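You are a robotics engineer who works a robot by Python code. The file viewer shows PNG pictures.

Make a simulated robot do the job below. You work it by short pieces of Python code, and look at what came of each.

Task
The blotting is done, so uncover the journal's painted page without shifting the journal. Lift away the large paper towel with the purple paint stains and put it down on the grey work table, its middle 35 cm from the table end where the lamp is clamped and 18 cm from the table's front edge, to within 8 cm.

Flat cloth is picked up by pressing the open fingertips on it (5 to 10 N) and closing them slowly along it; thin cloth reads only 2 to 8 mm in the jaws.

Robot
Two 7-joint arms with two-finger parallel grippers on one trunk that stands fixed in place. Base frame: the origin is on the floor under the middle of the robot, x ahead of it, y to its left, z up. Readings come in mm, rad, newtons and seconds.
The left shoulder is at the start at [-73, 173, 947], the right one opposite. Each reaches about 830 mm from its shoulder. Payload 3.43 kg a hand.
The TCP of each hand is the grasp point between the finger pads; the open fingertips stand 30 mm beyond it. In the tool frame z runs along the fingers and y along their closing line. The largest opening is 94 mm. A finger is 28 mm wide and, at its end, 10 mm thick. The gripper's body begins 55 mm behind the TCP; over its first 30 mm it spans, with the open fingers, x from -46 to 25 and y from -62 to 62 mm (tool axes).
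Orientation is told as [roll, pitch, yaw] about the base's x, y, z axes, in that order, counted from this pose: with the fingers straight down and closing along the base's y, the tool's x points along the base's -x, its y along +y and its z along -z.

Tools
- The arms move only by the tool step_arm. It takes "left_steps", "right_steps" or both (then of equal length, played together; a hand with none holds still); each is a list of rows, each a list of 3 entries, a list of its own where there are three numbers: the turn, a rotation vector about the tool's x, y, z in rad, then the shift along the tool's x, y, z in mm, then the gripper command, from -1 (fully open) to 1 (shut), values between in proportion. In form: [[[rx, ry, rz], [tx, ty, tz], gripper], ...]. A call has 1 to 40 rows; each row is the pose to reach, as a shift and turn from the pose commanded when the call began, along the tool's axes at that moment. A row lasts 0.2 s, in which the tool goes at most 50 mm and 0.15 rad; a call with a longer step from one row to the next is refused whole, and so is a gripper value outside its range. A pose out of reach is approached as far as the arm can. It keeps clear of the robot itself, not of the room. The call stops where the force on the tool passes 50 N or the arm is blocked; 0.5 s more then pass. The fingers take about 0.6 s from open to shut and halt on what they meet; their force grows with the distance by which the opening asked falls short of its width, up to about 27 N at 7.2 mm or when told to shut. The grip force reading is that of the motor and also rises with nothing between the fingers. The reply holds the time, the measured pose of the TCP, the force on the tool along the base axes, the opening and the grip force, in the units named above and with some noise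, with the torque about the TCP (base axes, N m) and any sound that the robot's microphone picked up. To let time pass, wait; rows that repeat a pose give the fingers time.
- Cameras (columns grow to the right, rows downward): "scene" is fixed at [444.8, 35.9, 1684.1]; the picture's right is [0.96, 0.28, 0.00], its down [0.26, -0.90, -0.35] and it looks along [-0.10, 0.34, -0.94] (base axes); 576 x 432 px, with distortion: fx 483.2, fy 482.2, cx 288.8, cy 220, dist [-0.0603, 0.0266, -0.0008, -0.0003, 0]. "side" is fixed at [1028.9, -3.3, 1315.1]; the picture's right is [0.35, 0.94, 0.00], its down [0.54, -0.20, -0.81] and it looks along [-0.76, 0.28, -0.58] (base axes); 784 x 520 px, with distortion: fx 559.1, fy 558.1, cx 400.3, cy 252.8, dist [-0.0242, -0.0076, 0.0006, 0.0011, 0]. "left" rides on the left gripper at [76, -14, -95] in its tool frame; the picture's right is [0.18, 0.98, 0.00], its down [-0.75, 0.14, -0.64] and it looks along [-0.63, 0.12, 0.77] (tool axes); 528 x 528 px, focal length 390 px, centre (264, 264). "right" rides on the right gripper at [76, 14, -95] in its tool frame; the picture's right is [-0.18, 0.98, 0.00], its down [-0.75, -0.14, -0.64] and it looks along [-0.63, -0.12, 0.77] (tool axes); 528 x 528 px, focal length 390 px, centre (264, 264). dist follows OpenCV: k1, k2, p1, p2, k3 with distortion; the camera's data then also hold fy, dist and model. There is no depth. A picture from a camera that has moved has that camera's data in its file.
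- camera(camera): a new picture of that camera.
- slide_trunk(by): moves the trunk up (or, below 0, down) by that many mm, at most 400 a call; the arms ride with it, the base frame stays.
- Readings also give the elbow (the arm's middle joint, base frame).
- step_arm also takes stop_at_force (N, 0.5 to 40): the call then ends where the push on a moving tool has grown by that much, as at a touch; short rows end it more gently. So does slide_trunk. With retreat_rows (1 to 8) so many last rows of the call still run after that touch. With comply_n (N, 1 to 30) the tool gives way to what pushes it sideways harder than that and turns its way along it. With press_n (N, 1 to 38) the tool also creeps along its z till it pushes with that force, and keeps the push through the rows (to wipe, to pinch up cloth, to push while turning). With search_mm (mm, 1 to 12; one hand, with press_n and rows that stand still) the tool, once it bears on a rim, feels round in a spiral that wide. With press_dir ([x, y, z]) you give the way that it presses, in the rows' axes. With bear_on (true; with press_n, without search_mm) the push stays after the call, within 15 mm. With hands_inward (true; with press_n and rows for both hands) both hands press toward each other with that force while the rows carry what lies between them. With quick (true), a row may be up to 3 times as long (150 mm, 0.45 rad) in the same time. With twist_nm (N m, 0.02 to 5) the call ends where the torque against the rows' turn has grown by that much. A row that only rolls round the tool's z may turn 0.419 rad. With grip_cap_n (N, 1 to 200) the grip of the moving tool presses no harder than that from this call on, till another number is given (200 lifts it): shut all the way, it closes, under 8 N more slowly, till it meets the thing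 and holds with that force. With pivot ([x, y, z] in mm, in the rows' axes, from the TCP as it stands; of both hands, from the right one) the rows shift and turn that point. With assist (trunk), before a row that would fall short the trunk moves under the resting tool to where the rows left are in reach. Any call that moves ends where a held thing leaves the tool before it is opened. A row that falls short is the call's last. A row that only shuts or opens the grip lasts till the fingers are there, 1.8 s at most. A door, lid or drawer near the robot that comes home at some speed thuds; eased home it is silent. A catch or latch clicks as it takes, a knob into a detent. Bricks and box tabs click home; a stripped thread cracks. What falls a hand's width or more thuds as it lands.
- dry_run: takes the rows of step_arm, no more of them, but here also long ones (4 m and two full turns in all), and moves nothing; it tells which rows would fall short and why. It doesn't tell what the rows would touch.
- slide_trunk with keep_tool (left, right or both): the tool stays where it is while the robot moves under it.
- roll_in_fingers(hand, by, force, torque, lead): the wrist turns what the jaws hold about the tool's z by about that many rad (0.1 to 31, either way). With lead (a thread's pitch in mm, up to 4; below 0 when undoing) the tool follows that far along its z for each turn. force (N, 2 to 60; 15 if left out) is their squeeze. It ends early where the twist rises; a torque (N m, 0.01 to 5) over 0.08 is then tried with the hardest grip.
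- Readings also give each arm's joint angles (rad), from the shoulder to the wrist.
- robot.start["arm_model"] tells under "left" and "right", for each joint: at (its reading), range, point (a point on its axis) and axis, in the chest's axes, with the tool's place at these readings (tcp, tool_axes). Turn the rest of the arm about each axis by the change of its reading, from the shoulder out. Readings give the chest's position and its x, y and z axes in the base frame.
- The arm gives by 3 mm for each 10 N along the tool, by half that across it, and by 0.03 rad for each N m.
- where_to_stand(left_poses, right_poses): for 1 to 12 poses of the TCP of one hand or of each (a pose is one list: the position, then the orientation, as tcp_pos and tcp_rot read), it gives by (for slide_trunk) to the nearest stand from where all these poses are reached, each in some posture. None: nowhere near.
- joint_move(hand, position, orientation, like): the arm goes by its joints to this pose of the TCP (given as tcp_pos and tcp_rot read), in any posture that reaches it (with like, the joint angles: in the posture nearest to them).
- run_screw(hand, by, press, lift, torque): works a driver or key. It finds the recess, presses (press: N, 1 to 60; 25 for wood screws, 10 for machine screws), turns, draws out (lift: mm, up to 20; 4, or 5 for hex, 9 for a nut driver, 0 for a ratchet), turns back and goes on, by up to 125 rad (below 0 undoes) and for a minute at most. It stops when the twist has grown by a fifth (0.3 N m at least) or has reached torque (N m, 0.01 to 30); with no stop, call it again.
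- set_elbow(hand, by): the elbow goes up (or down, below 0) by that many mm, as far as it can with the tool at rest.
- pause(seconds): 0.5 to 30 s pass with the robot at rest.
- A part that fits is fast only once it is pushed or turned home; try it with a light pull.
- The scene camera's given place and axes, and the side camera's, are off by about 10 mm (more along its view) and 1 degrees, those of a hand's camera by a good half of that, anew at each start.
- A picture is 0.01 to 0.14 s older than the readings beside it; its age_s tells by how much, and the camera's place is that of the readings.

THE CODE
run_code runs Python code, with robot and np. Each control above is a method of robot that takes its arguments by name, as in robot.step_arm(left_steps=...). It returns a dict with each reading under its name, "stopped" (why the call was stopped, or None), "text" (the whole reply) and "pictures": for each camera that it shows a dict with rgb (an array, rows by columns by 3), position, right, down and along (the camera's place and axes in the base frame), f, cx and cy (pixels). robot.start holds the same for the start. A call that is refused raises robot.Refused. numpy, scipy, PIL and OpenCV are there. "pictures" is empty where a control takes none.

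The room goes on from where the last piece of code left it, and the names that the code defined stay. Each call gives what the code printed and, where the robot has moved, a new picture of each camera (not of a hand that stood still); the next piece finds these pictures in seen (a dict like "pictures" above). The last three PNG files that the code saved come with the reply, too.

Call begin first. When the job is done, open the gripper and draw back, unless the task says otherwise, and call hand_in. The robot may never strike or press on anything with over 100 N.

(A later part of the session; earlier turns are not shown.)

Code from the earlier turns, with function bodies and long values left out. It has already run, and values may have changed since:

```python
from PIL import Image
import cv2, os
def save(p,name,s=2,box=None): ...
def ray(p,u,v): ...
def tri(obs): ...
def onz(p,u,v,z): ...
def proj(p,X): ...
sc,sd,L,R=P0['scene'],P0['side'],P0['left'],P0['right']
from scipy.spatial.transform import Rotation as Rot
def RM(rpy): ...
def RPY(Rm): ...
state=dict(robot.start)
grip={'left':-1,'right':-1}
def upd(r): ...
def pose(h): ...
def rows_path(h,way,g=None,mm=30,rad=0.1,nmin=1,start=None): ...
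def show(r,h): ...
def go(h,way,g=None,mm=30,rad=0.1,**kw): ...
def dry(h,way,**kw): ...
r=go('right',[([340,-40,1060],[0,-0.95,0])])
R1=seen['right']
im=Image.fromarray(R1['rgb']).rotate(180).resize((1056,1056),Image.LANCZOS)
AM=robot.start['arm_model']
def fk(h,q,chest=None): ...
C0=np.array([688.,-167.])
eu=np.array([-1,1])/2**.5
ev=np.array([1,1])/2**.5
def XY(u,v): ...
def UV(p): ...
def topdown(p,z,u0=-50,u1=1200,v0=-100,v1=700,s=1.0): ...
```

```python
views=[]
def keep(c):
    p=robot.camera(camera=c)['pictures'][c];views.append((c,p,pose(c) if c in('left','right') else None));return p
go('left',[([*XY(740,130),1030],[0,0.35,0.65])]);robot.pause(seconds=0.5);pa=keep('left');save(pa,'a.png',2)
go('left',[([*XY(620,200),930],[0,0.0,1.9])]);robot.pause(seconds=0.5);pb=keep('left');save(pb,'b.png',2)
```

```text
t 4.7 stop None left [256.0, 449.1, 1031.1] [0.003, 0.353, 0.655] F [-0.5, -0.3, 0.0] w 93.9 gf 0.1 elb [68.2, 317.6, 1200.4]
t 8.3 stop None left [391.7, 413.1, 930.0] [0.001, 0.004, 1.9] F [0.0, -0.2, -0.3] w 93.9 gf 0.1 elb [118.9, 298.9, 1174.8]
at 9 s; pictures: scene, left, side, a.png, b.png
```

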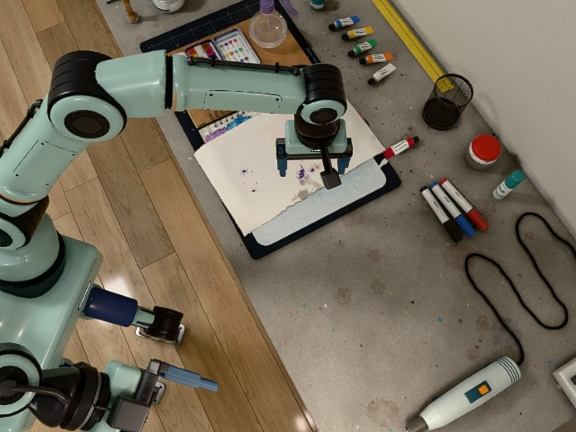

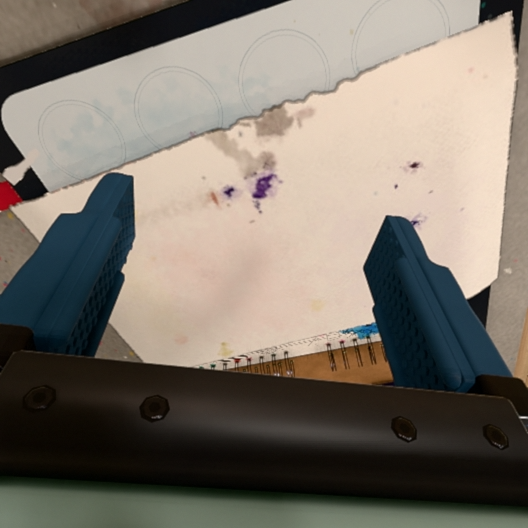

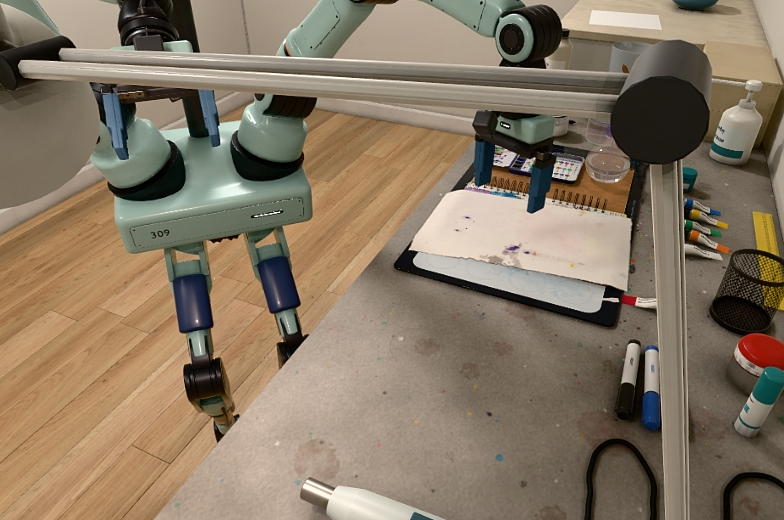

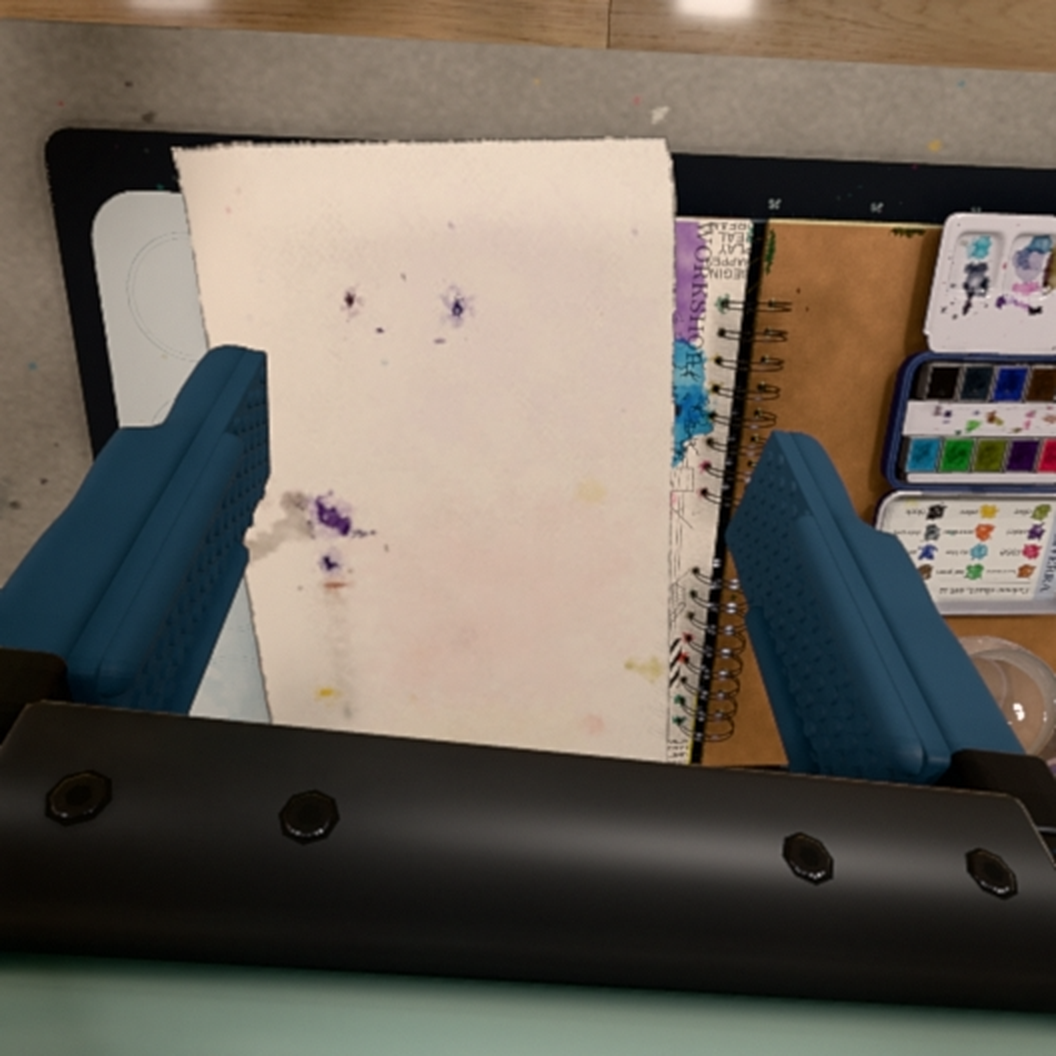

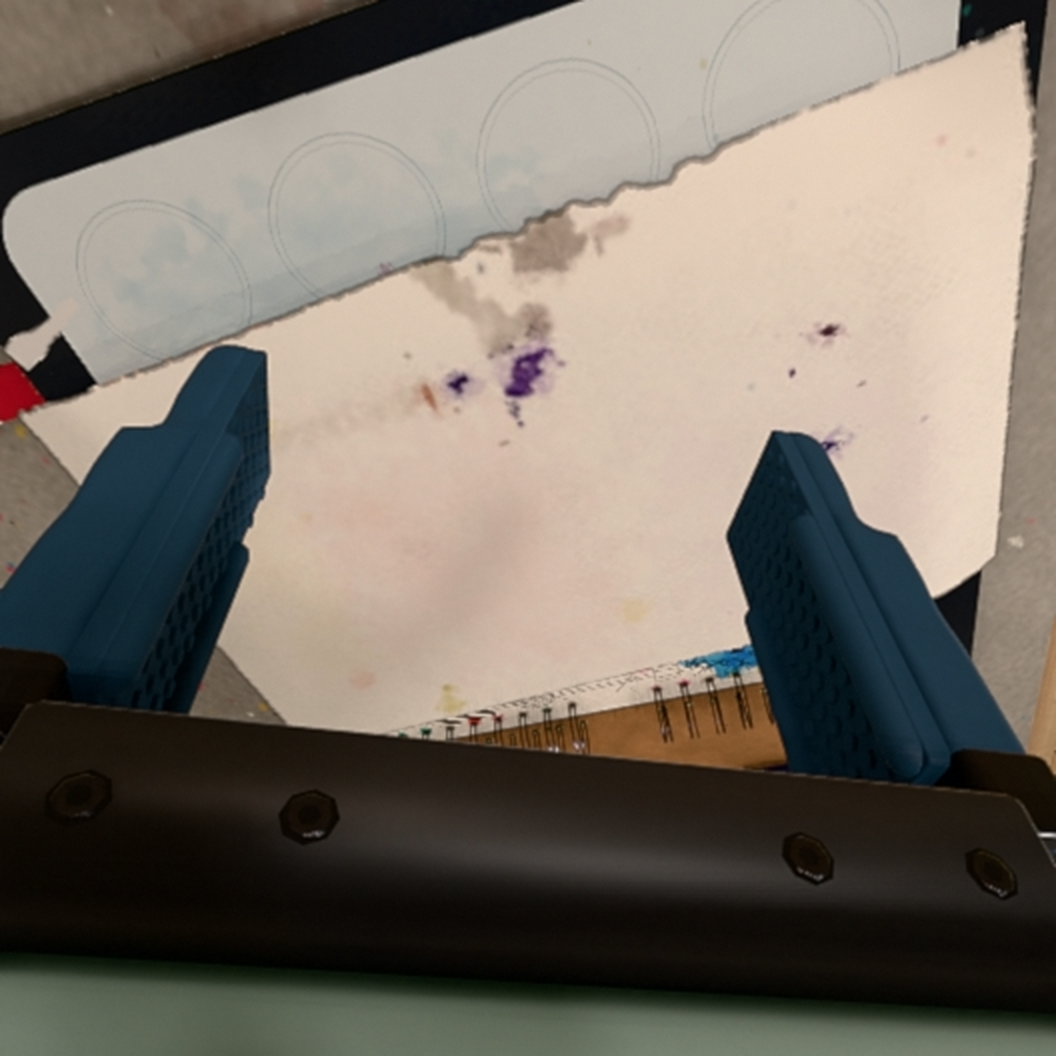

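```python
from scipy.optimize import least_squares
h2=lambda u,v:(u/2-.25,v/2-.25); h25=lambda u,v:(u/2.5-.3,v/2.5-.3)
cams={'L':(L,'left'),'pa':(pa,'left'),'pb':(pb,'left'),'sc':(sc,'scene'),'sd':(sd,'side'),'R':(R,'right'),'R1':(R1,'right')}
OBS={
'purple':dict(L=h2(775,364),pa=h2(333,516),pb=h2(528,371),sc=h25(753,435),sd=h2(1025,496)),
'purple_s':dict(L=h2(792,409),pa=h2(329,563),pb=h2(458,383),sc=h25(781,425),sd=h2(1054,505)),
'dark':dict(L=h2(691,123),pa=h2(350,299),pb=h2(828,330),sd=h2(914,461)),
'purple2':dict(L=h2(826,37),pa=h2(457,307),pb=h2(832,443),sd=h2(935,434)),
'c1':dict(L=h2(420,94),pa=h2(173,148),pb=h2(1023,22),sc=h25(613,590),sd=h2(818,499)),
'matdot':dict(L=h2(430,145),pa=h2(160,187),pb=h2(966,10)),
'T_white2':dict(pa=h2(659,114),pb=h2(1016,541),sd=h2(881,388)),
'c4':dict(pa=h2(665,139),pb=h2(995,555),sc=h25(486,383)),
'yellow':dict(pa=h2(326,692),sc=h25(863,392),sd=h2(1144,530)),
'olive':dict(pa=h2(648,666),pb=h2(450,697),sc=h25(748,243),sd=h2(1165,426)),
'c2':dict(sc=h25(962,376),sd=h2(1255,582),pb=h2(19,414)),
'c3':dict(sc=h25(822,193),sd=h2(1261,436)),
'T_white':dict(sc=h25(813,765),sd=h2(801,677),R=h2(906,322)),
'T_blue':dict(sc=h25(1100,799),sd=h2(998,914)),
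'T_green':dict(sc=h25(761,763),sd=h2(768,660),R=h2(892,249)),
'T_pink':dict(sc=h25(714,856),sd=h2(661,657),R=h2(727,247),),
'T_pink2':dict(R=h2(849,208),L=h2(126,362),sd=h2(733,631)),
'T_stain':dict(sc=h25(958,1025),sd=h2(633,918),R=h2(620,578)),
'T_green2':dict(sc=h25(1005,560),sd=h2(1160,689),L=h2(607,662)),
'T_red':dict(sc=h25(824,640),sd=h2(918,627),L=h2(411,480)),
'T_dark':dict(sc=h25(1031,755),sd=h2(979,827),L=h2(318,695)),
'T_dark2':dict(L=h2(374,75),pa=h2(148,117)),
'T_dark3':dict(sc=h25(904,864),sd=h2(769,786),R=h2(790,475)),
}
del OBS['T_green2']['sc']
names=['left','right','scene','side']
def corr(p,prm):
    B=np.stack([p['right'],p['down'],p['along']],1)
    B2=B@Rot.from_rotvec(prm[:3]).as_matrix()
    q=dict(p);q['right'],q['down'],q['along']=B2.T;q['position']=np.array(p['position'])+B@prm[3:];return q
keys=list(OBS)
x0=np.concatenate([np.zeros(24),[755]]+[tri([(cams[c][0],*uv) for c,uv in OBS[k].items()])[0] for k in keys])
def res(x,verbose=False):
    cc={n:corr(p,x[6*names.index(t):6*names.index(t)+6]) for n,(p,t) in cams.items()}
    out=[]
    for i,k in enumerate(keys):
        X=x[25+3*i:28+3*i];e=[]
        for c,uv in OBS[k].items(): d=(proj(cc[c],X)-uv);out+=list(d/0.8);e.append((c,round(float(np.linalg.norm(d)),1)))
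        if k.startswith('T_'): out.append((X[2]-x[24])/0.3)
        if verbose: print(k,X.round(1),UV(X),e)
    for j,n in enumerate(names):
        s=0.6 if j<2 else 1
        out+=list(x[6*j:6*j+3]/(0.012*s))+list(x[6*j+3:6*j+6]/(7*s))
    return np.array(out)
sol=least_squares(res,x0,loss='soft_l1',x_scale='jac');res(sol.x,True)
CAL={n:sol.x[6*j:6*j+6] for j,n in enumerate(names)};print({k:v.round(3) for k,v in CAL.items()},'table z',sol.x[24])
ZT=sol.x[24]
cal=lambda p,n:corr(p,CAL[n])
Rc=cal(R,'right');print('corner',onz(Rc,168,330,ZT),'end',onz(Rc,292,384,ZT),'front',onz(Rc,432,0,ZT),onz(Rc,280,190,ZT))
print('end R1',onz(cal(R1,'right'),165,8,ZT),onz(cal(R1,'right'),370,62,ZT))
print('front side',[onz(cal(sd,'side'),*h2(*a),ZT) for a in((308,1038),(612,673),(1000,228))])
print('front scene',[onz(cal(sc,'scene'),*h25(*a),ZT) for a in((795,1078),(240,0))])
print('front pa',[onz(cal(pa,'left'),*h2(*a),ZT) for a in((0,22),(1050,72))])
```

```text
purple [366.1 453.7 779.6] [666.5 211.3] [('L', 0.5), ('pa', 0.2), ('pb', 0.4), ('sc', 0.1), ('sd', 0.3)]
purple_s [386.  469.5 780. ] [663.7 236.5] [('L', 0.4), ('pa', 0.4), ('pb', 0.1), ('sc', 0.1), ('sd', 0.5)]
dark [283.  389.6 778.9] [679.9 107.2] [('L', 0.2), ('pa', 0.2), ('pb', 0.4), ('sd', 0.2)]
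purple2 [250.  424.8 780.2] [728.1 108.8] [('L', 0.3), ('pa', 0.7), ('pb', 1.6), ('sd', 0.5)]
c1 [293.3 294.1 767.4] [605.1  46.9] [('L', 0.1), ('pa', 0.8), ('pb', 0.3), ('sc', 0.7), ('sd', 0.1)]
matdot [309.5 299.8 766.7] [597.7  62.5] [('L', 0.8), ('pa', 0.5), ('pb', 0.7)]
T_white2 [125.2 429.3 761.8] [819.6  23.7] [('pa', 0.3), ('pb', 0.2), ('sd', 0.6)]
c4 [130.7 438.8 765.4] [822.4  34.3] [('pa', 0.2), ('pb', 0.5), ('sc', 1.1)]
yellow [443.6 518.5 780.2] [657.5 311.9] [('pa', 0.2), ('sc', 0.4), ('sd', 0.1)]
olive [310.2 634.3 777.9] [833.7 299.5] [('pa', 0.0), ('pb', 0.3), ('sc', 0.3), ('sd', 0.4)]
c2 [523.5 565.1 773.1] [633.9 401.4] [('sc', 0.9), ('sd', 0.5), ('pb', 0.0)]
c3 [359.5 703.5 781.4] [847.8 383.2] [('sc', 0.0), ('sd', 0.0)]
T_white [486.7 205.7 761.8] [405.9 121.2] [('sc', 0.4), ('sd', 0.2), ('R', 0.2)]
T_blue [706.9 242.4 761.8] [276.1 302.9] [('sc', 0.2), ('sd', 0.1)]
T_green [447.8 194.8 761.8] [425.7  86. ] [('sc', 0.3), ('sd', 7.3), ('R', 0.2)]
T_pink [432.6 118.3 761.8] [382.3  21.1] [('sc', 0.8), ('sd', 0.2), ('R', 0.5)]
T_pink2 [424.8 174.  761.8] [427.3  55. ] [('R', 0.5), ('L', 0.1), ('sd', 0.9)]
T_stain [636.9  47.7 761.8] [188.  115.7] [('sc', 1.7), ('sd', 0.2), ('R', 0.7)]
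T_green2 [586.7 436.8 761.8] [498.6 355.3] [('sd', 0.2), ('L', 0.2)]
T_red [468.3 305.4 761.8] [489.4 178.7] [('sc', 0.4), ('sd', 0.4), ('L', 0.1)]
T_dark [648.6 261.3 761.9] [330.7 275. ] [('sc', 0.3), ('sd', 0.1), ('L', 0.4)]
T_dark2 [291.5 277.  761.8] [594.3  33.6] [('L', 0.3), ('pa', 0.4)]
T_dark3 [572.5 151.8 761.8] [307.1 143.8] [('sc', 0.2), ('sd', 0.2), ('R', 0.1)]
{'left': array([ 5.000e-03,  6.000e-03,  1.000e-02,  7.820e-01, -3.639e+00,
       -9.276e+00]), 'right': array([ 1.000e-03,  3.000e-03, -5.000e-03,  5.650e-01, -1.310e+00,
        1.479e+00]), 'scene': array([-1.5000e-02,  1.6000e-02, -9.0000e-03,  7.9300e-01,  1.7220e+00,
       -1.2714e+01]), 'side': array([ 5.000e-03,  5.000e-03,  3.000e-03,  4.589e+00, -3.319e+00,
        2.673e+00])} table z 761.831497844216
corner [ 681.  -160.   761.8] end [845.9  -4.7 761.8] front [345.  173.3 761.8] [488.3  31.1 761.8]
end R1 [ 697.  -155.   761.8] [979.5 132.5 761.8]
front side [array([ 648.4, -127.7,  761.8]), array([436.3,  81.1, 761.8]), array([-221.4,  755.9,  761.8])]
front scene [array([533. , -17.2, 761.8]), array([-253.6,  772.7,  761.8])]
front pa [array([307.4, 214.7, 761.8]), array([-20.5, 540.5, 761.8])]
at 9 s; pictures: none, as the robot has not moved
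```

```python
go('left',[([*XY(700,120),1020],[0,0,0.0])],mm=40,rad=0.14)
def sh(): return (np.array(state['chest position'])+np.array(state['chest axes']).T@np.array([30,173.4,0])).round()
print(sh())
for by in (-60,120):
    r=upd(robot.slide_trunk(by=by));print(by,r['stopped'],state['chest position'],state['chest axes'],sh(),state['left_tcp_pos'],state['right_tcp_pos'],state['trunk travel left (down, up)'])
```

```text
t 12.2 stop None left [279.3, 412.0, 1020.3] [0.009, -0.005, -0.004] F [-0.3, 0.2, -0.9] w 93.9 gf 0.1 elb [2.0, 293.3, 1236.8]
[-73. 173. 946.]
-60 None [-109.0, -0.4, 895.6] [[0.981, 0.0, -0.194], [0.0, 1.0, -0.0001], [0.194, 0.0001, 0.981]] [-80. 173. 890.] [278.1, 412.5, 960.4] [340.0, -39.2, 999.6] [-165.0, 170.0]
120 None [-85.5, 0.2, 1011.6] [[0.9904, 0.0, -0.1384], [0.0, 1.0, 0.0], [0.1384, 0.0, 0.9904]] [ -56.  174. 1007.] [276.5, 412.8, 1079.5] [339.1, -39.9, 1118.3] [-285.0, 50.0]
at 16 s; pictures: scene, right, left, side
```

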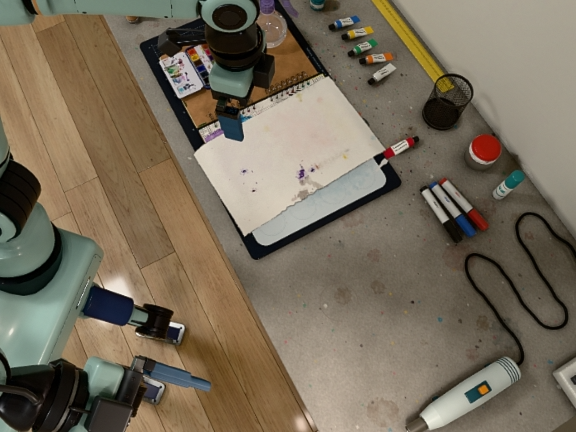

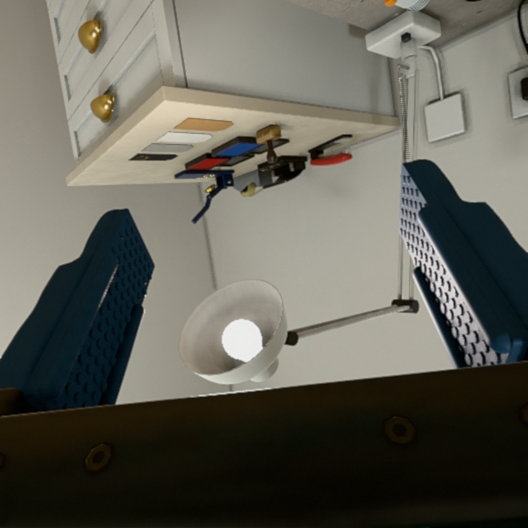

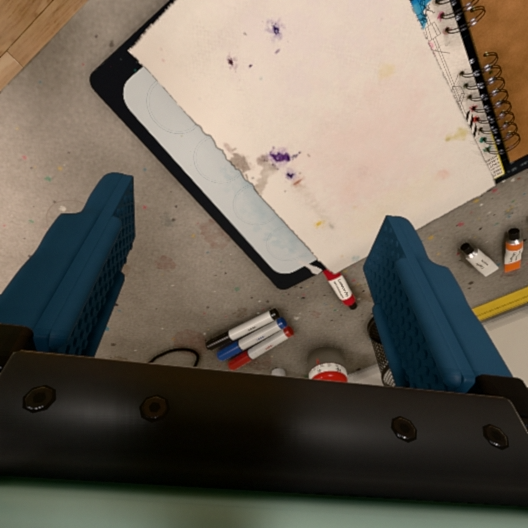

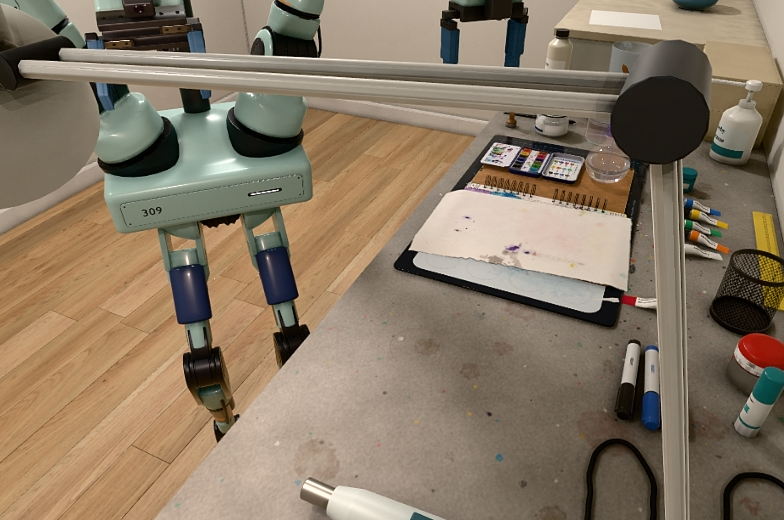

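```python
go('right',[([290,-90,980],[0,-0.35,0.95])])
r=upd(robot.slide_trunk(by=35));print(sh(),state['trunk travel left (down, up)'])
YAW=-0.707
def lean(th,az,yaw=YAW):
    ax=np.array([np.sin(az),-np.cos(az),0]);return Rot.from_rotvec(ax*th).as_matrix()@RM([0,0,yaw])
print(lean(0.6,0)[:,2])
PK=XY(734,308);print(PK)
dry('left',[([*PK,900],[0,0,YAW]),([*PK,800],None),([*XY(722,160),1100],None),([*XY(355,50),1100],lean(0.3,0.4)),([*XY(355,50),1030],None),([*XY(355,290),795],lean(0.65,0.4))],mm=60,rad=0.2)
pl=keep('left');plc=cal(pl,'left')
print('page back corner',UV(onz(plc,498,177,778)),'towel c3',UV(onz(plc,494,184,778)))
pac=cal(pa,'left');print('page front',UV(onz(pac,345,109,778)),UV(onz(pac,375,110,778)))
Image.fromarray(topdown(plc,779,500,1000,0,500,2)).save('a.png')
```

```text
t 18.7 stop None right [291.4, -89.7, 981.4] [0.003, -0.352, 0.955] F [-0.8, -0.3, 0.8] w 94.0 gf 0.1 elb [14.3, -278.4, 1305.8]
[ -35.  172. 1046.] [-320.0, 15.0]
[ 0.56464247  0.         -0.82533561]
[386.77251121 569.805266  ]
every row is in reach
page back corner [864.5 406. ] towel c3 [857.9 413.3]
page front [834.4  68. ] [862.4  68. ]
at 20 s; pictures: scene, right, left, side, a.png
```

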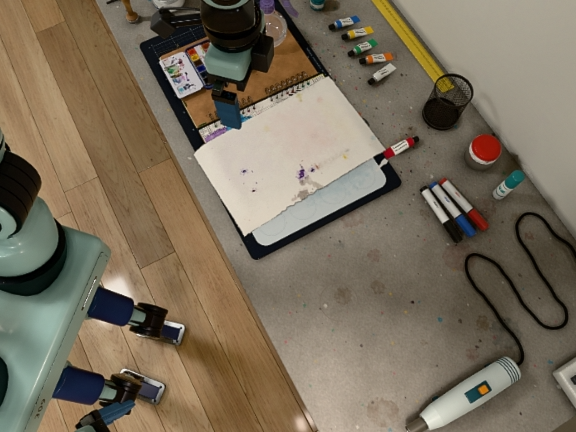

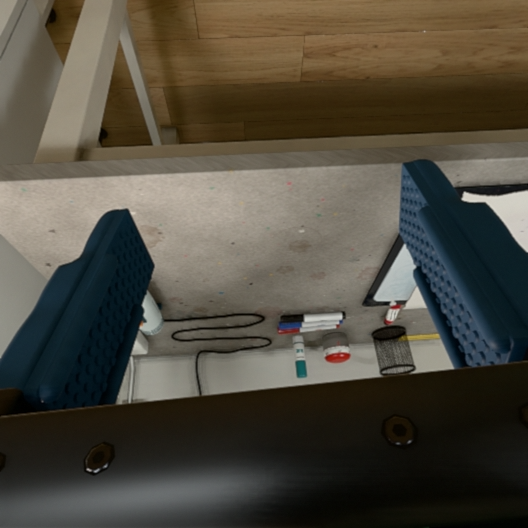

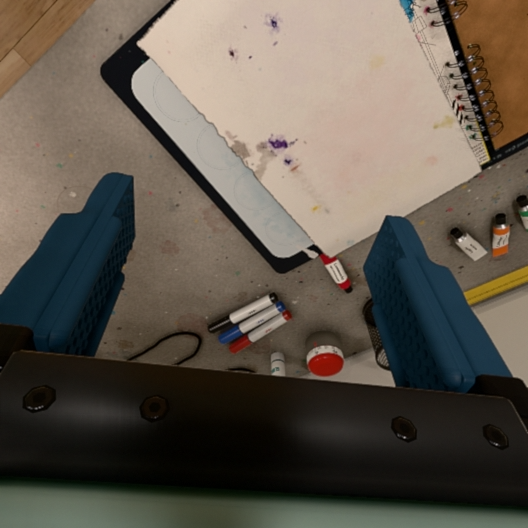

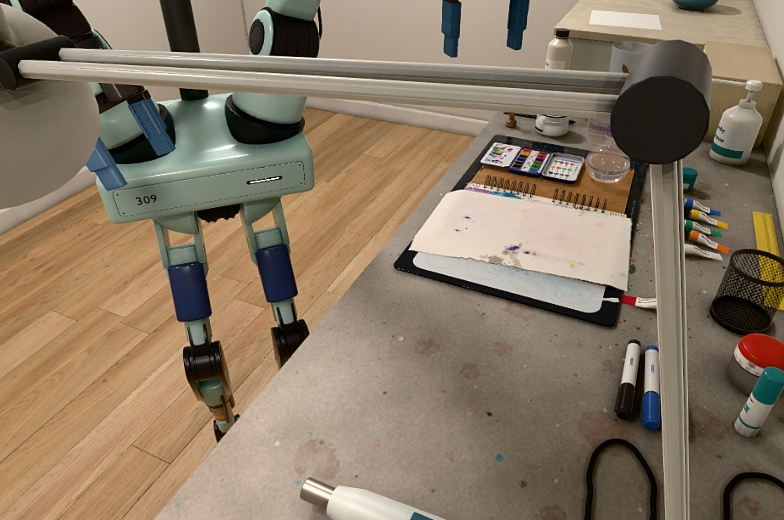

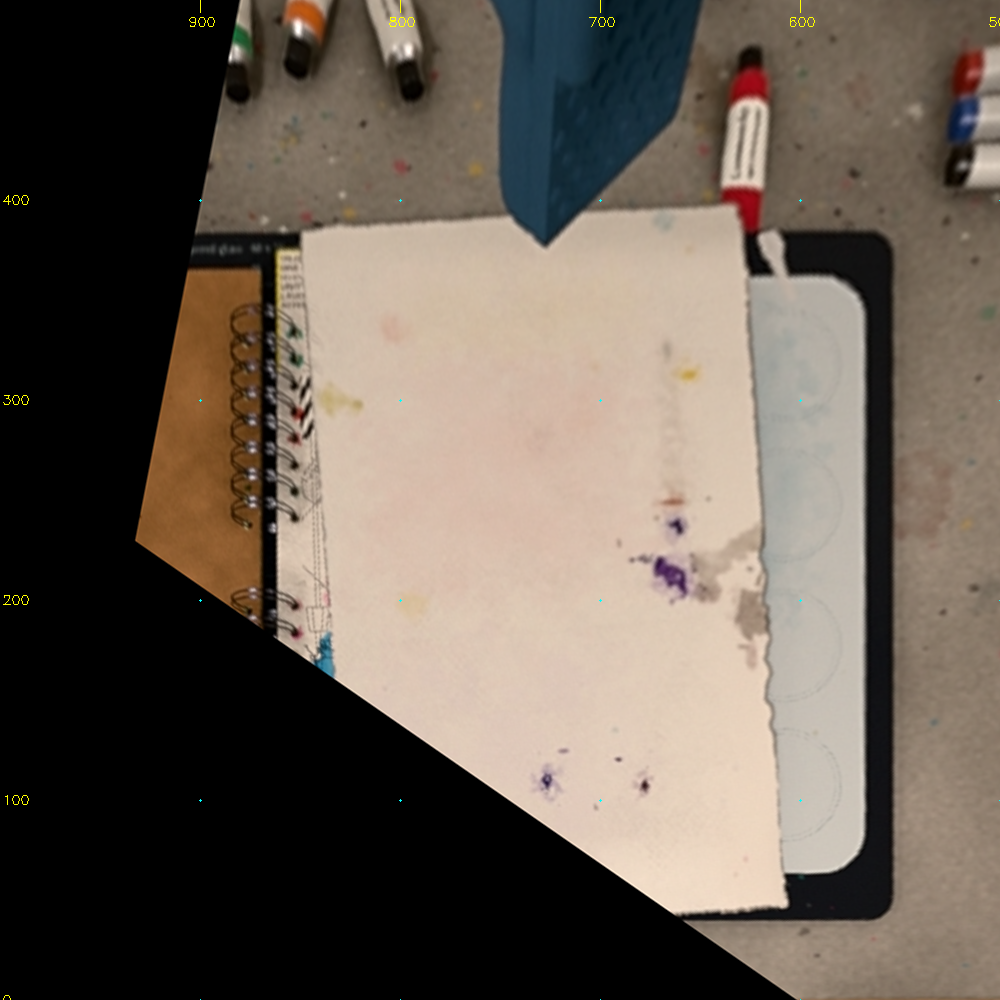

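```python
PK=XY(734,314)
G0=1-2*76/94
go('left',[([*PK,960],[0,0,YAW]),([*PK,845],None)],g=G0)
r=upd(robot.pause(seconds=1));show(r,'left');print(r['left_joint angles'])
```

```text
t 23.0 stop None left [391.7, 572.6, 843.6] [-0.001, 0.0, -0.709] F [-0.1, -0.3, -1.0] w 76.1 gf 0.0 elb [183.6, 387.8, 1154.2]
t 24.0 stop None left [391.5, 572.3, 843.5] [-0.001, 0.0, -0.709] F [-0.6, 1.0, 0.2] w 76.1 gf 0.0 elb [184.3, 384.8, 1157.2]
[0.616, 0.81, -0.188, 0.949, -0.063, 1.086, -1.431]
at 24 s; pictures: scene, left, side
```

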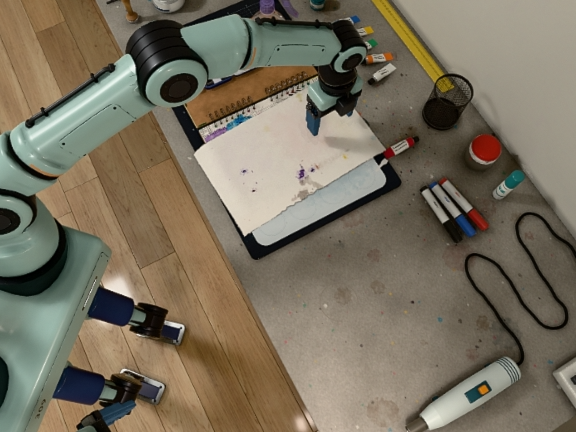

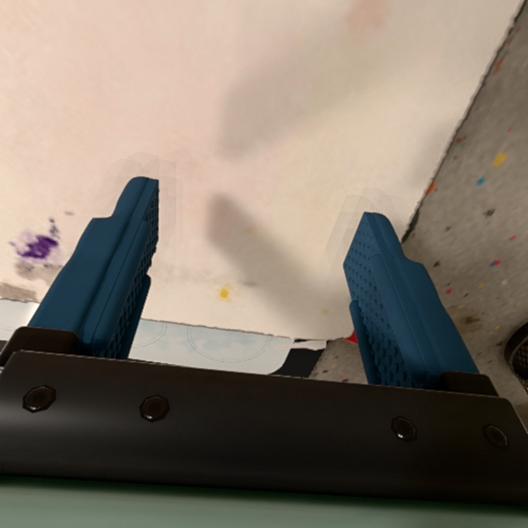

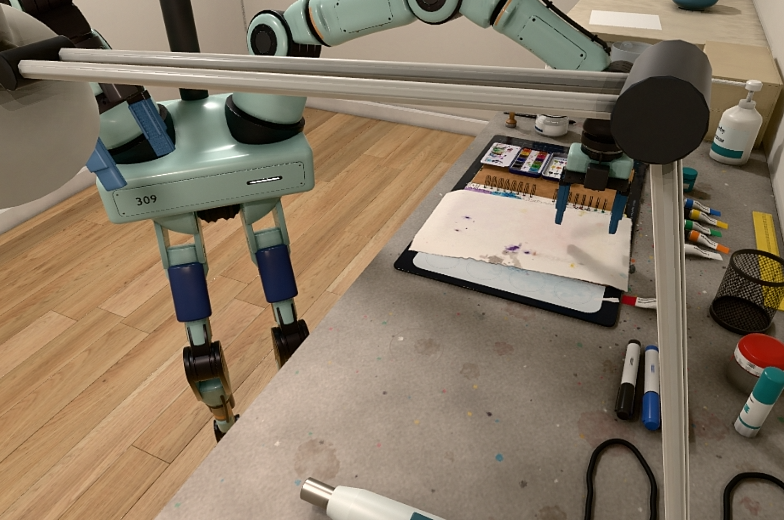

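```python
r=go('left',[([*PK,795],[0,0,YAW])],mm=2.5,stop_at_force=3)
r=upd(robot.pause(seconds=0.6));show(r,'left');print(r['left_moment'])
```

```text
t 28.0 stop stopped in row 17 (left hand): the force on the tool changed by as much as was asked; the commanded pose now lies on the row's line, as far along as the tool got left [392.0, 573.2, 808.7] [-0.001, 0.0, -0.709] F [-0.5, 0.1, 1.9] w 76.1 gf 0.1 elb [191.1, 394.2, 1132.9]
t 28.6 stop None left [392.0, 573.2, 808.7] [0.0, 0.0, -0.709] F [-0.7, 0.3, 0.4] w 76.1 gf 0.2 elb [191.1, 394.2, 1132.9]
[0.01, -0.01, -0.01]
at 29 s; pictures: scene, left, side
```

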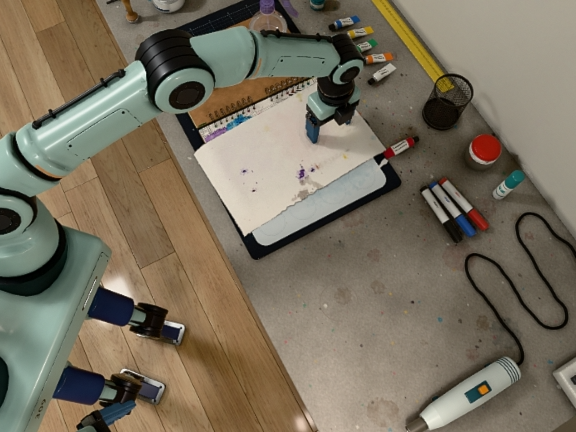

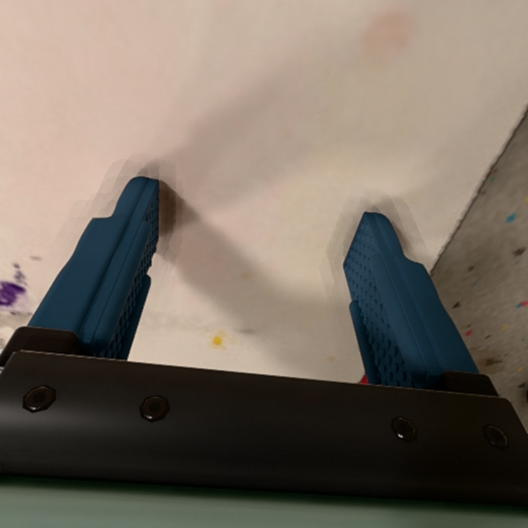

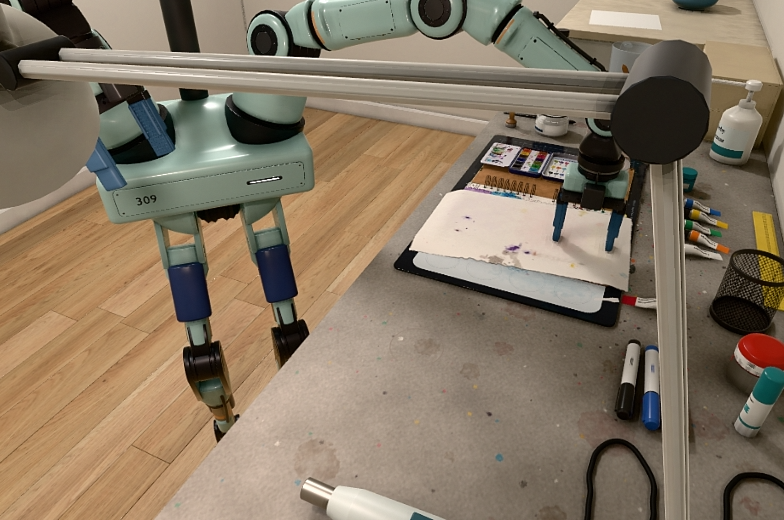

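```python
Z=[0,0,0]
rows=[[Z,Z,G0]]*8+[[Z,Z,float(g)] for g in np.linspace(G0,1,19)[1:]]+[[Z,Z,1]]*3
r=upd(robot.step_arm(left_steps=rows,press_n=6.5));grip['left']=1;print(r['text'])
```

```text
t: 38.7
left_tcp_pos: [391.6, 572.0, 807.4]
left_tcp_rot: [0.001, 0.002, -0.71]
left_ft_force: [-0.9, -1.0, 12.6]
left_mean force: [-0.21, -0.25, 6.47]
left_moment: [-0.06, 0.12, 0.0]
left_grip_width: 2.1
left_finger_force: 26.5
left_joint angles: [0.634, 0.871, -0.182, 0.944, -0.063, 1.025, -1.431]
left_elbow: [188.5, 389.2, 1138.3]
right_tcp_pos: [290.3, -91.0, 1015.9]
right_tcp_rot: [0.0, -0.355, 0.955]
right_ft_force: [-0.5, -0.1, 0.5]
right_mean force: [-0.04, 0.05, 0.04]
right_moment: [-0.04, -0.04, 0.02]
right_grip_width: 94.0
right_finger_force: 0.0
right_joint angles: [-0.382, -0.035, -0.059, 2.262, -0.23, 0.661, -0.534]
right_elbow: [17.3, -279.7, 1346.4]
left joints allow a turn about the tool's z of: [1.745, -4.887]
trunk travel left (down, up): [-318.0, 17.0]
chest position: [-65.1, 0.1, 1048.6]
chest axes: [[0.9952, 0.0, -0.0976], [0.0, 1.0, 0.0004], [0.0976, -0.0004, 0.9952]]
at 39 s; pictures: scene, left, side
```

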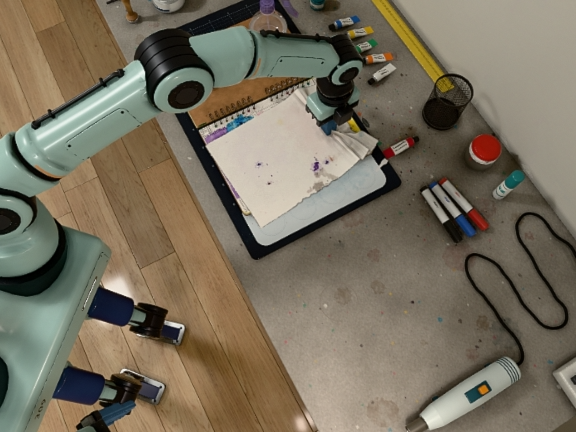

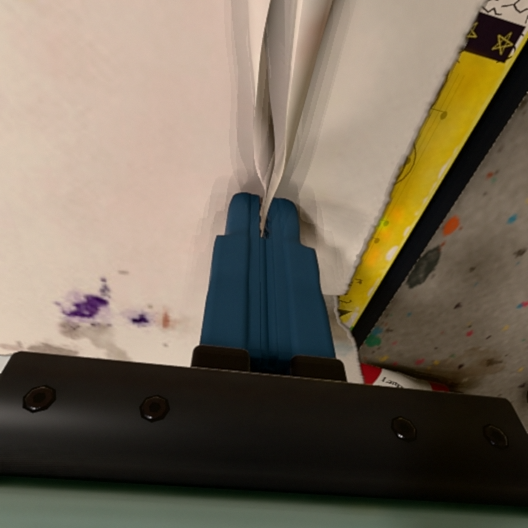

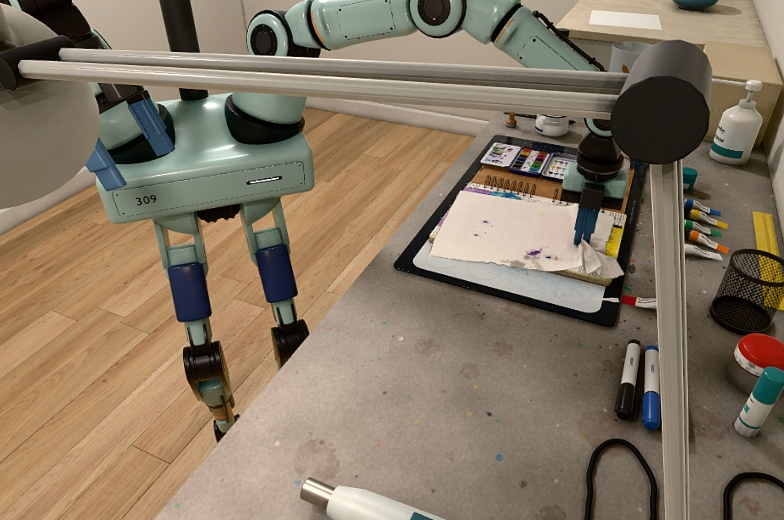

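```python
p,Q=pose('left')
r=go('left',[([p[0],p[1],825],None)],mm=4)
r=go('left',[([*XY(728,280),890],None)],mm=8)
ps=robot.camera(camera='side')['pictures']['side'];save(ps,'a.png',4,(380,100,700,340))
```

```text
t 43.4 stop None left [392.7, 572.0, 823.2] [0.001, 0.002, -0.71] F [0.4, -0.4, 0.1] w 2.1 gf 27.3 elb [188.0, 389.4, 1147.6]
t 46.1 stop None left [370.7, 547.2, 890.0] [0.001, 0.002, -0.71] F [-1.3, -0.4, -1.0] w 2.1 gf 27.3 elb [160.0, 370.4, 1216.4]
at 46 s; pictures: scene, left, side, a.png
```

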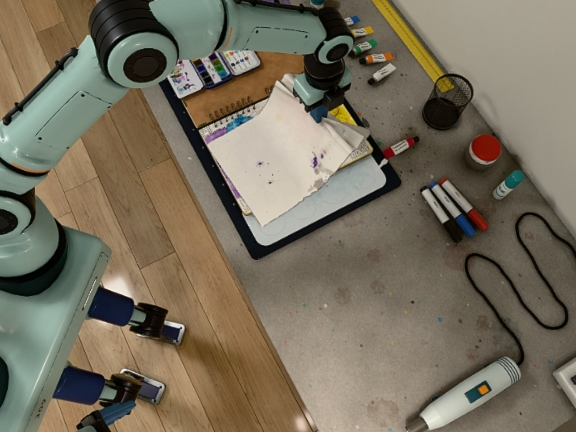

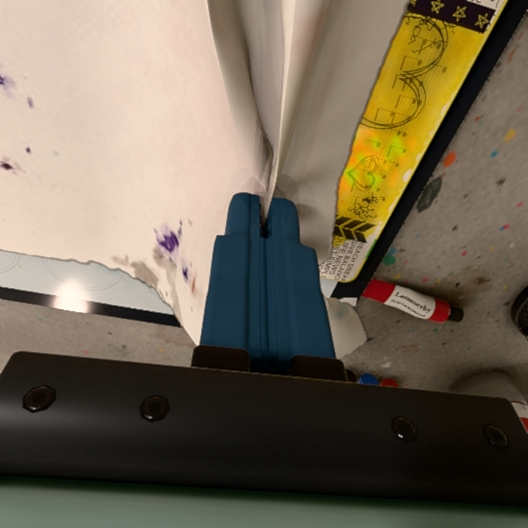

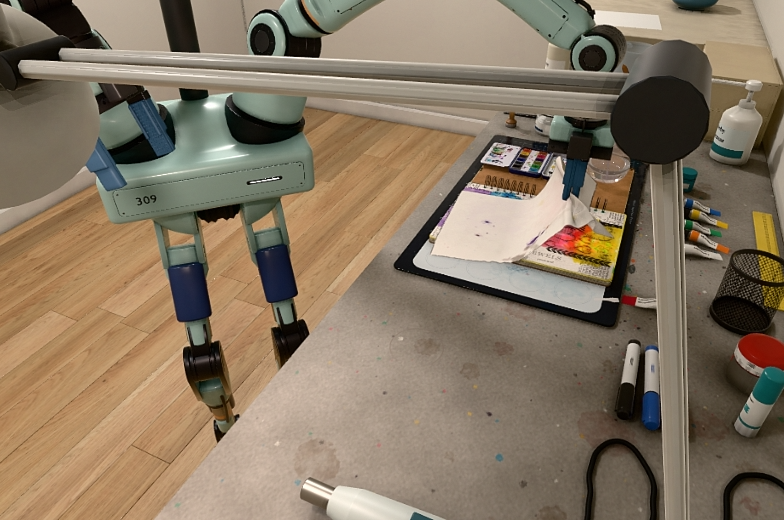

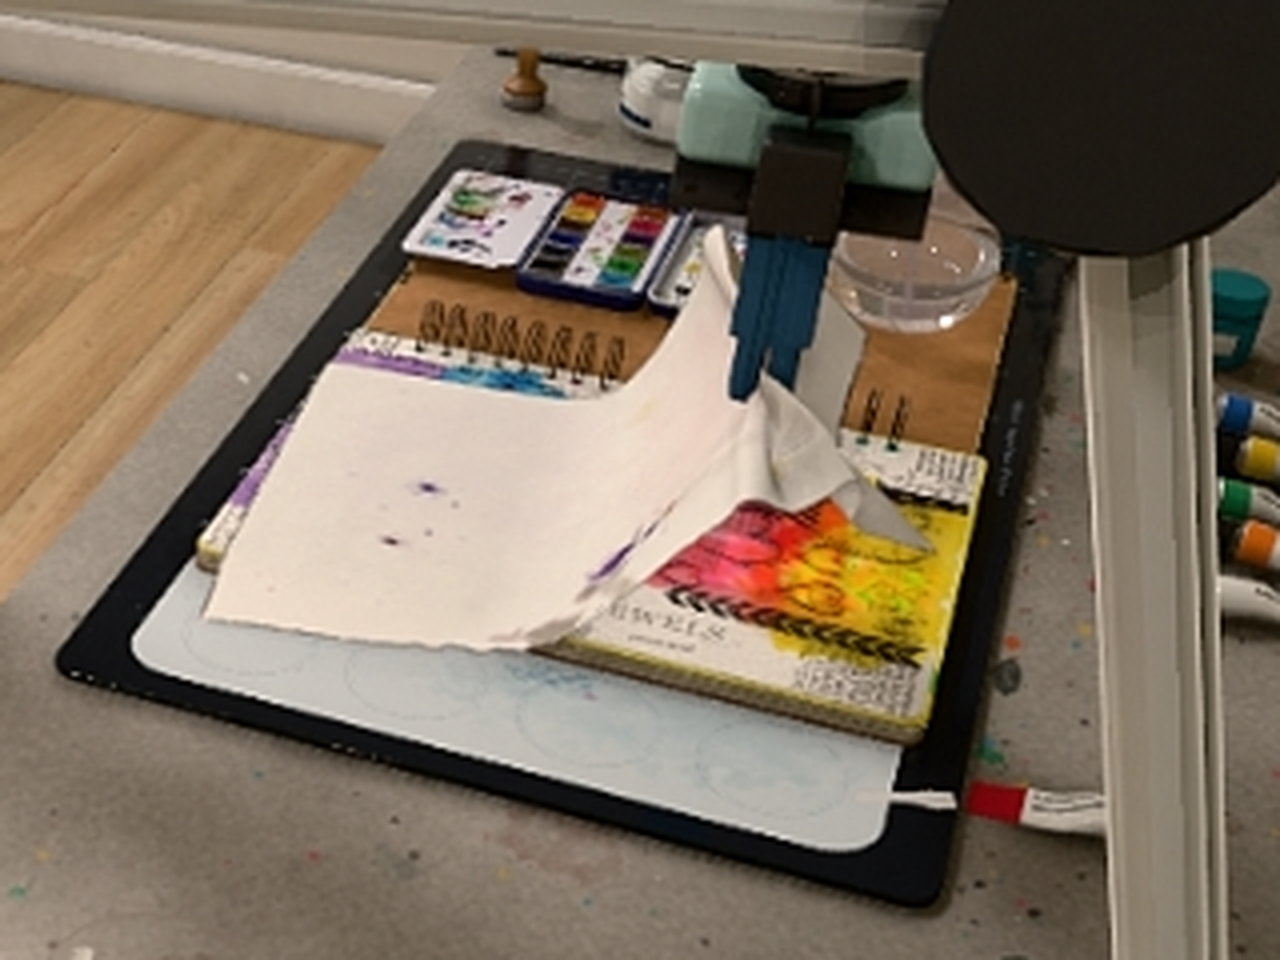

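```python
r=go('left',[([*XY(715,170),1110],None)],mm=12)
r=upd(robot.pause(seconds=1))
ps=robot.camera(camera='side')['pictures']['side'];save(ps,'a.png',3,(340,0,720,340))
pr=keep('right');Image.fromarray(pr['rgb']).rotate(180).resize((1056,1056),Image.LANCZOS).save('r.png')
```

```text
t 50.9 stop None left [301.3, 459.8, 1111.6] [0.001, 0.002, -0.71] F [1.1, -0.5, 0.1] w 2.1 gf 27.3 elb [44.6, 309.4, 1331.5]
at 52 s; pictures: scene, left, side, a.png, r.png
```

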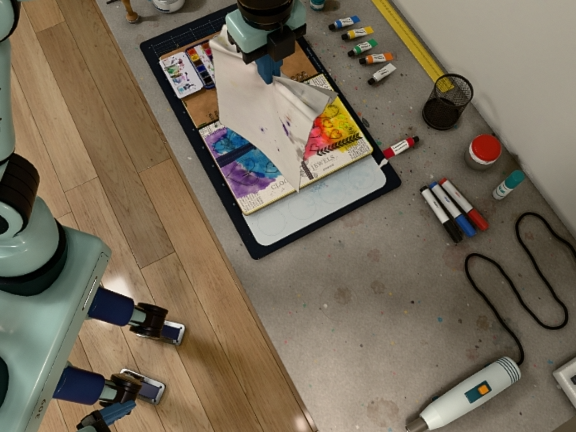

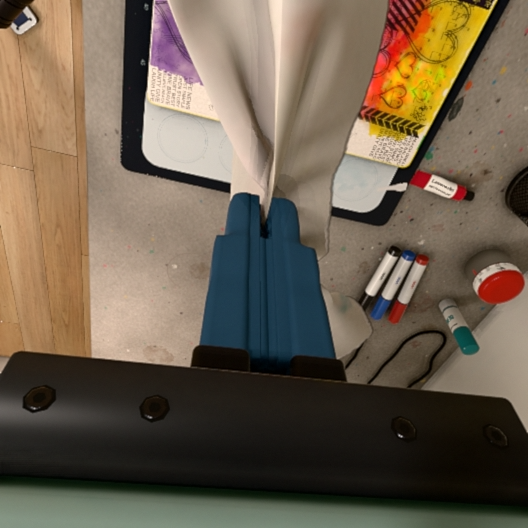

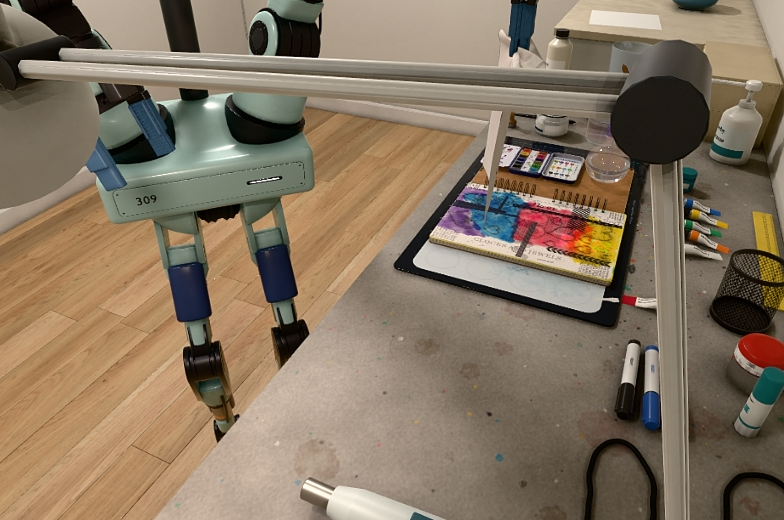

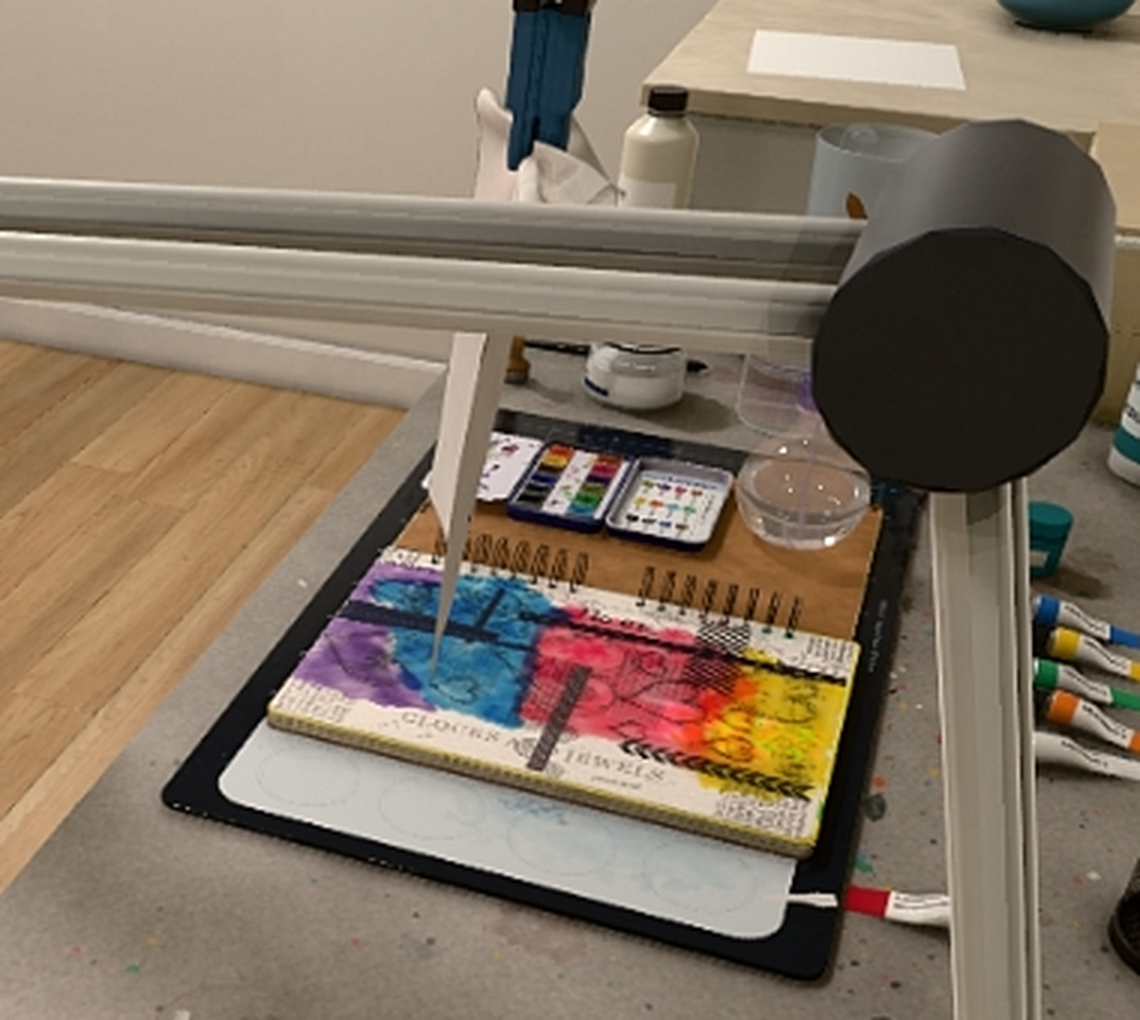

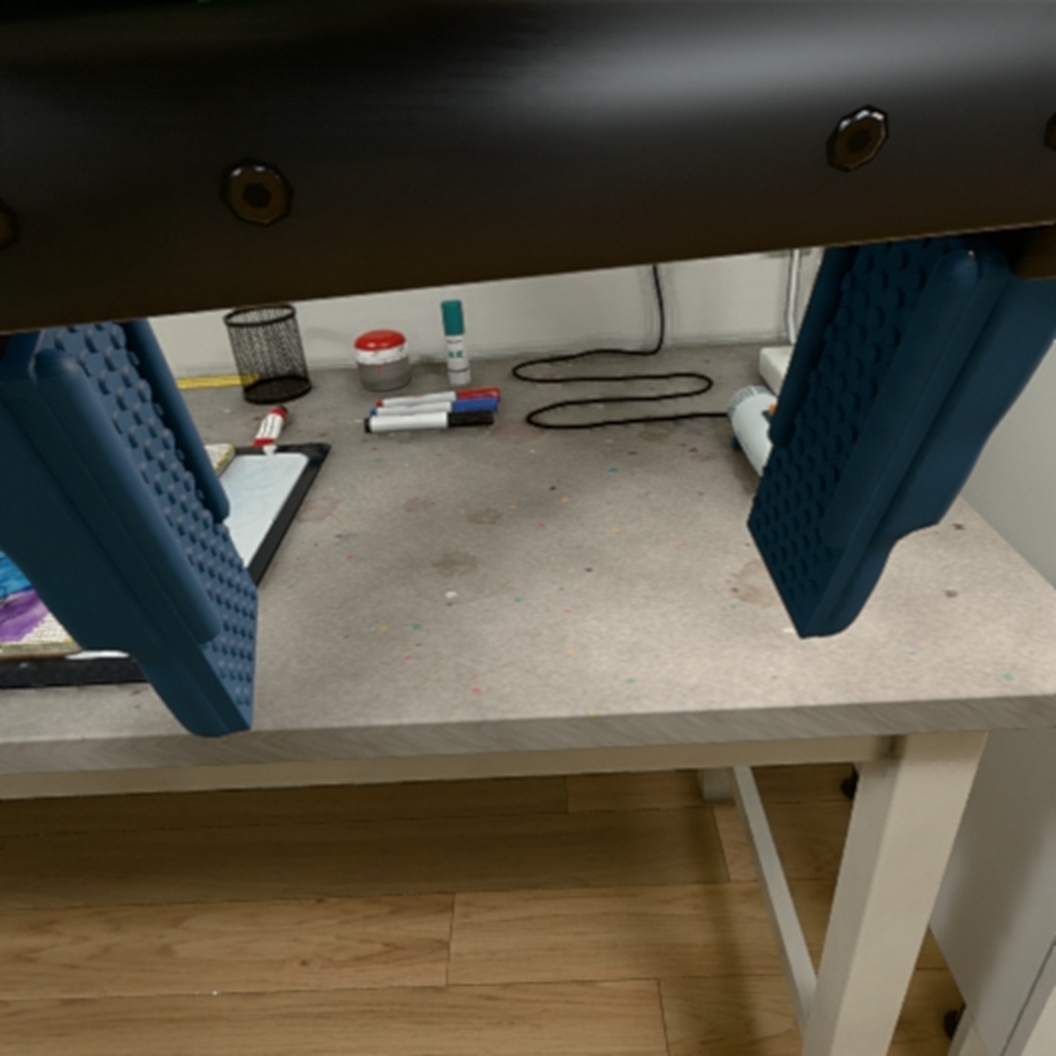

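```python
X,e=tri([(cal(seen['scene'],'scene'),299,192),(cal(seen['side'],'side'),484.5,224)]);print('low corner',X,UV(X),e)
r=go('left',[([*XY(355,50),1110],lean(0.0,0.4))],mm=14)
r=upd(robot.pause(seconds=1.5))
pr=keep('right');Image.fromarray(pr['rgb']).rotate(180).resize((1056,1056),Image.LANCZOS).save('r.png')
```

```text
low corner [379.5 385.2 849.1] [608.6 172.3] [1.5, 1.5]
t 58.1 stop None left [473.8, 118.6, 1109.8] [-0.004, -0.007, -0.702] F [1.1, 0.8, -0.8] w 2.1 gf 26.6 elb [189.5, 202.9, 1274.3]
at 60 s; pictures: scene, left, side, r.png
```

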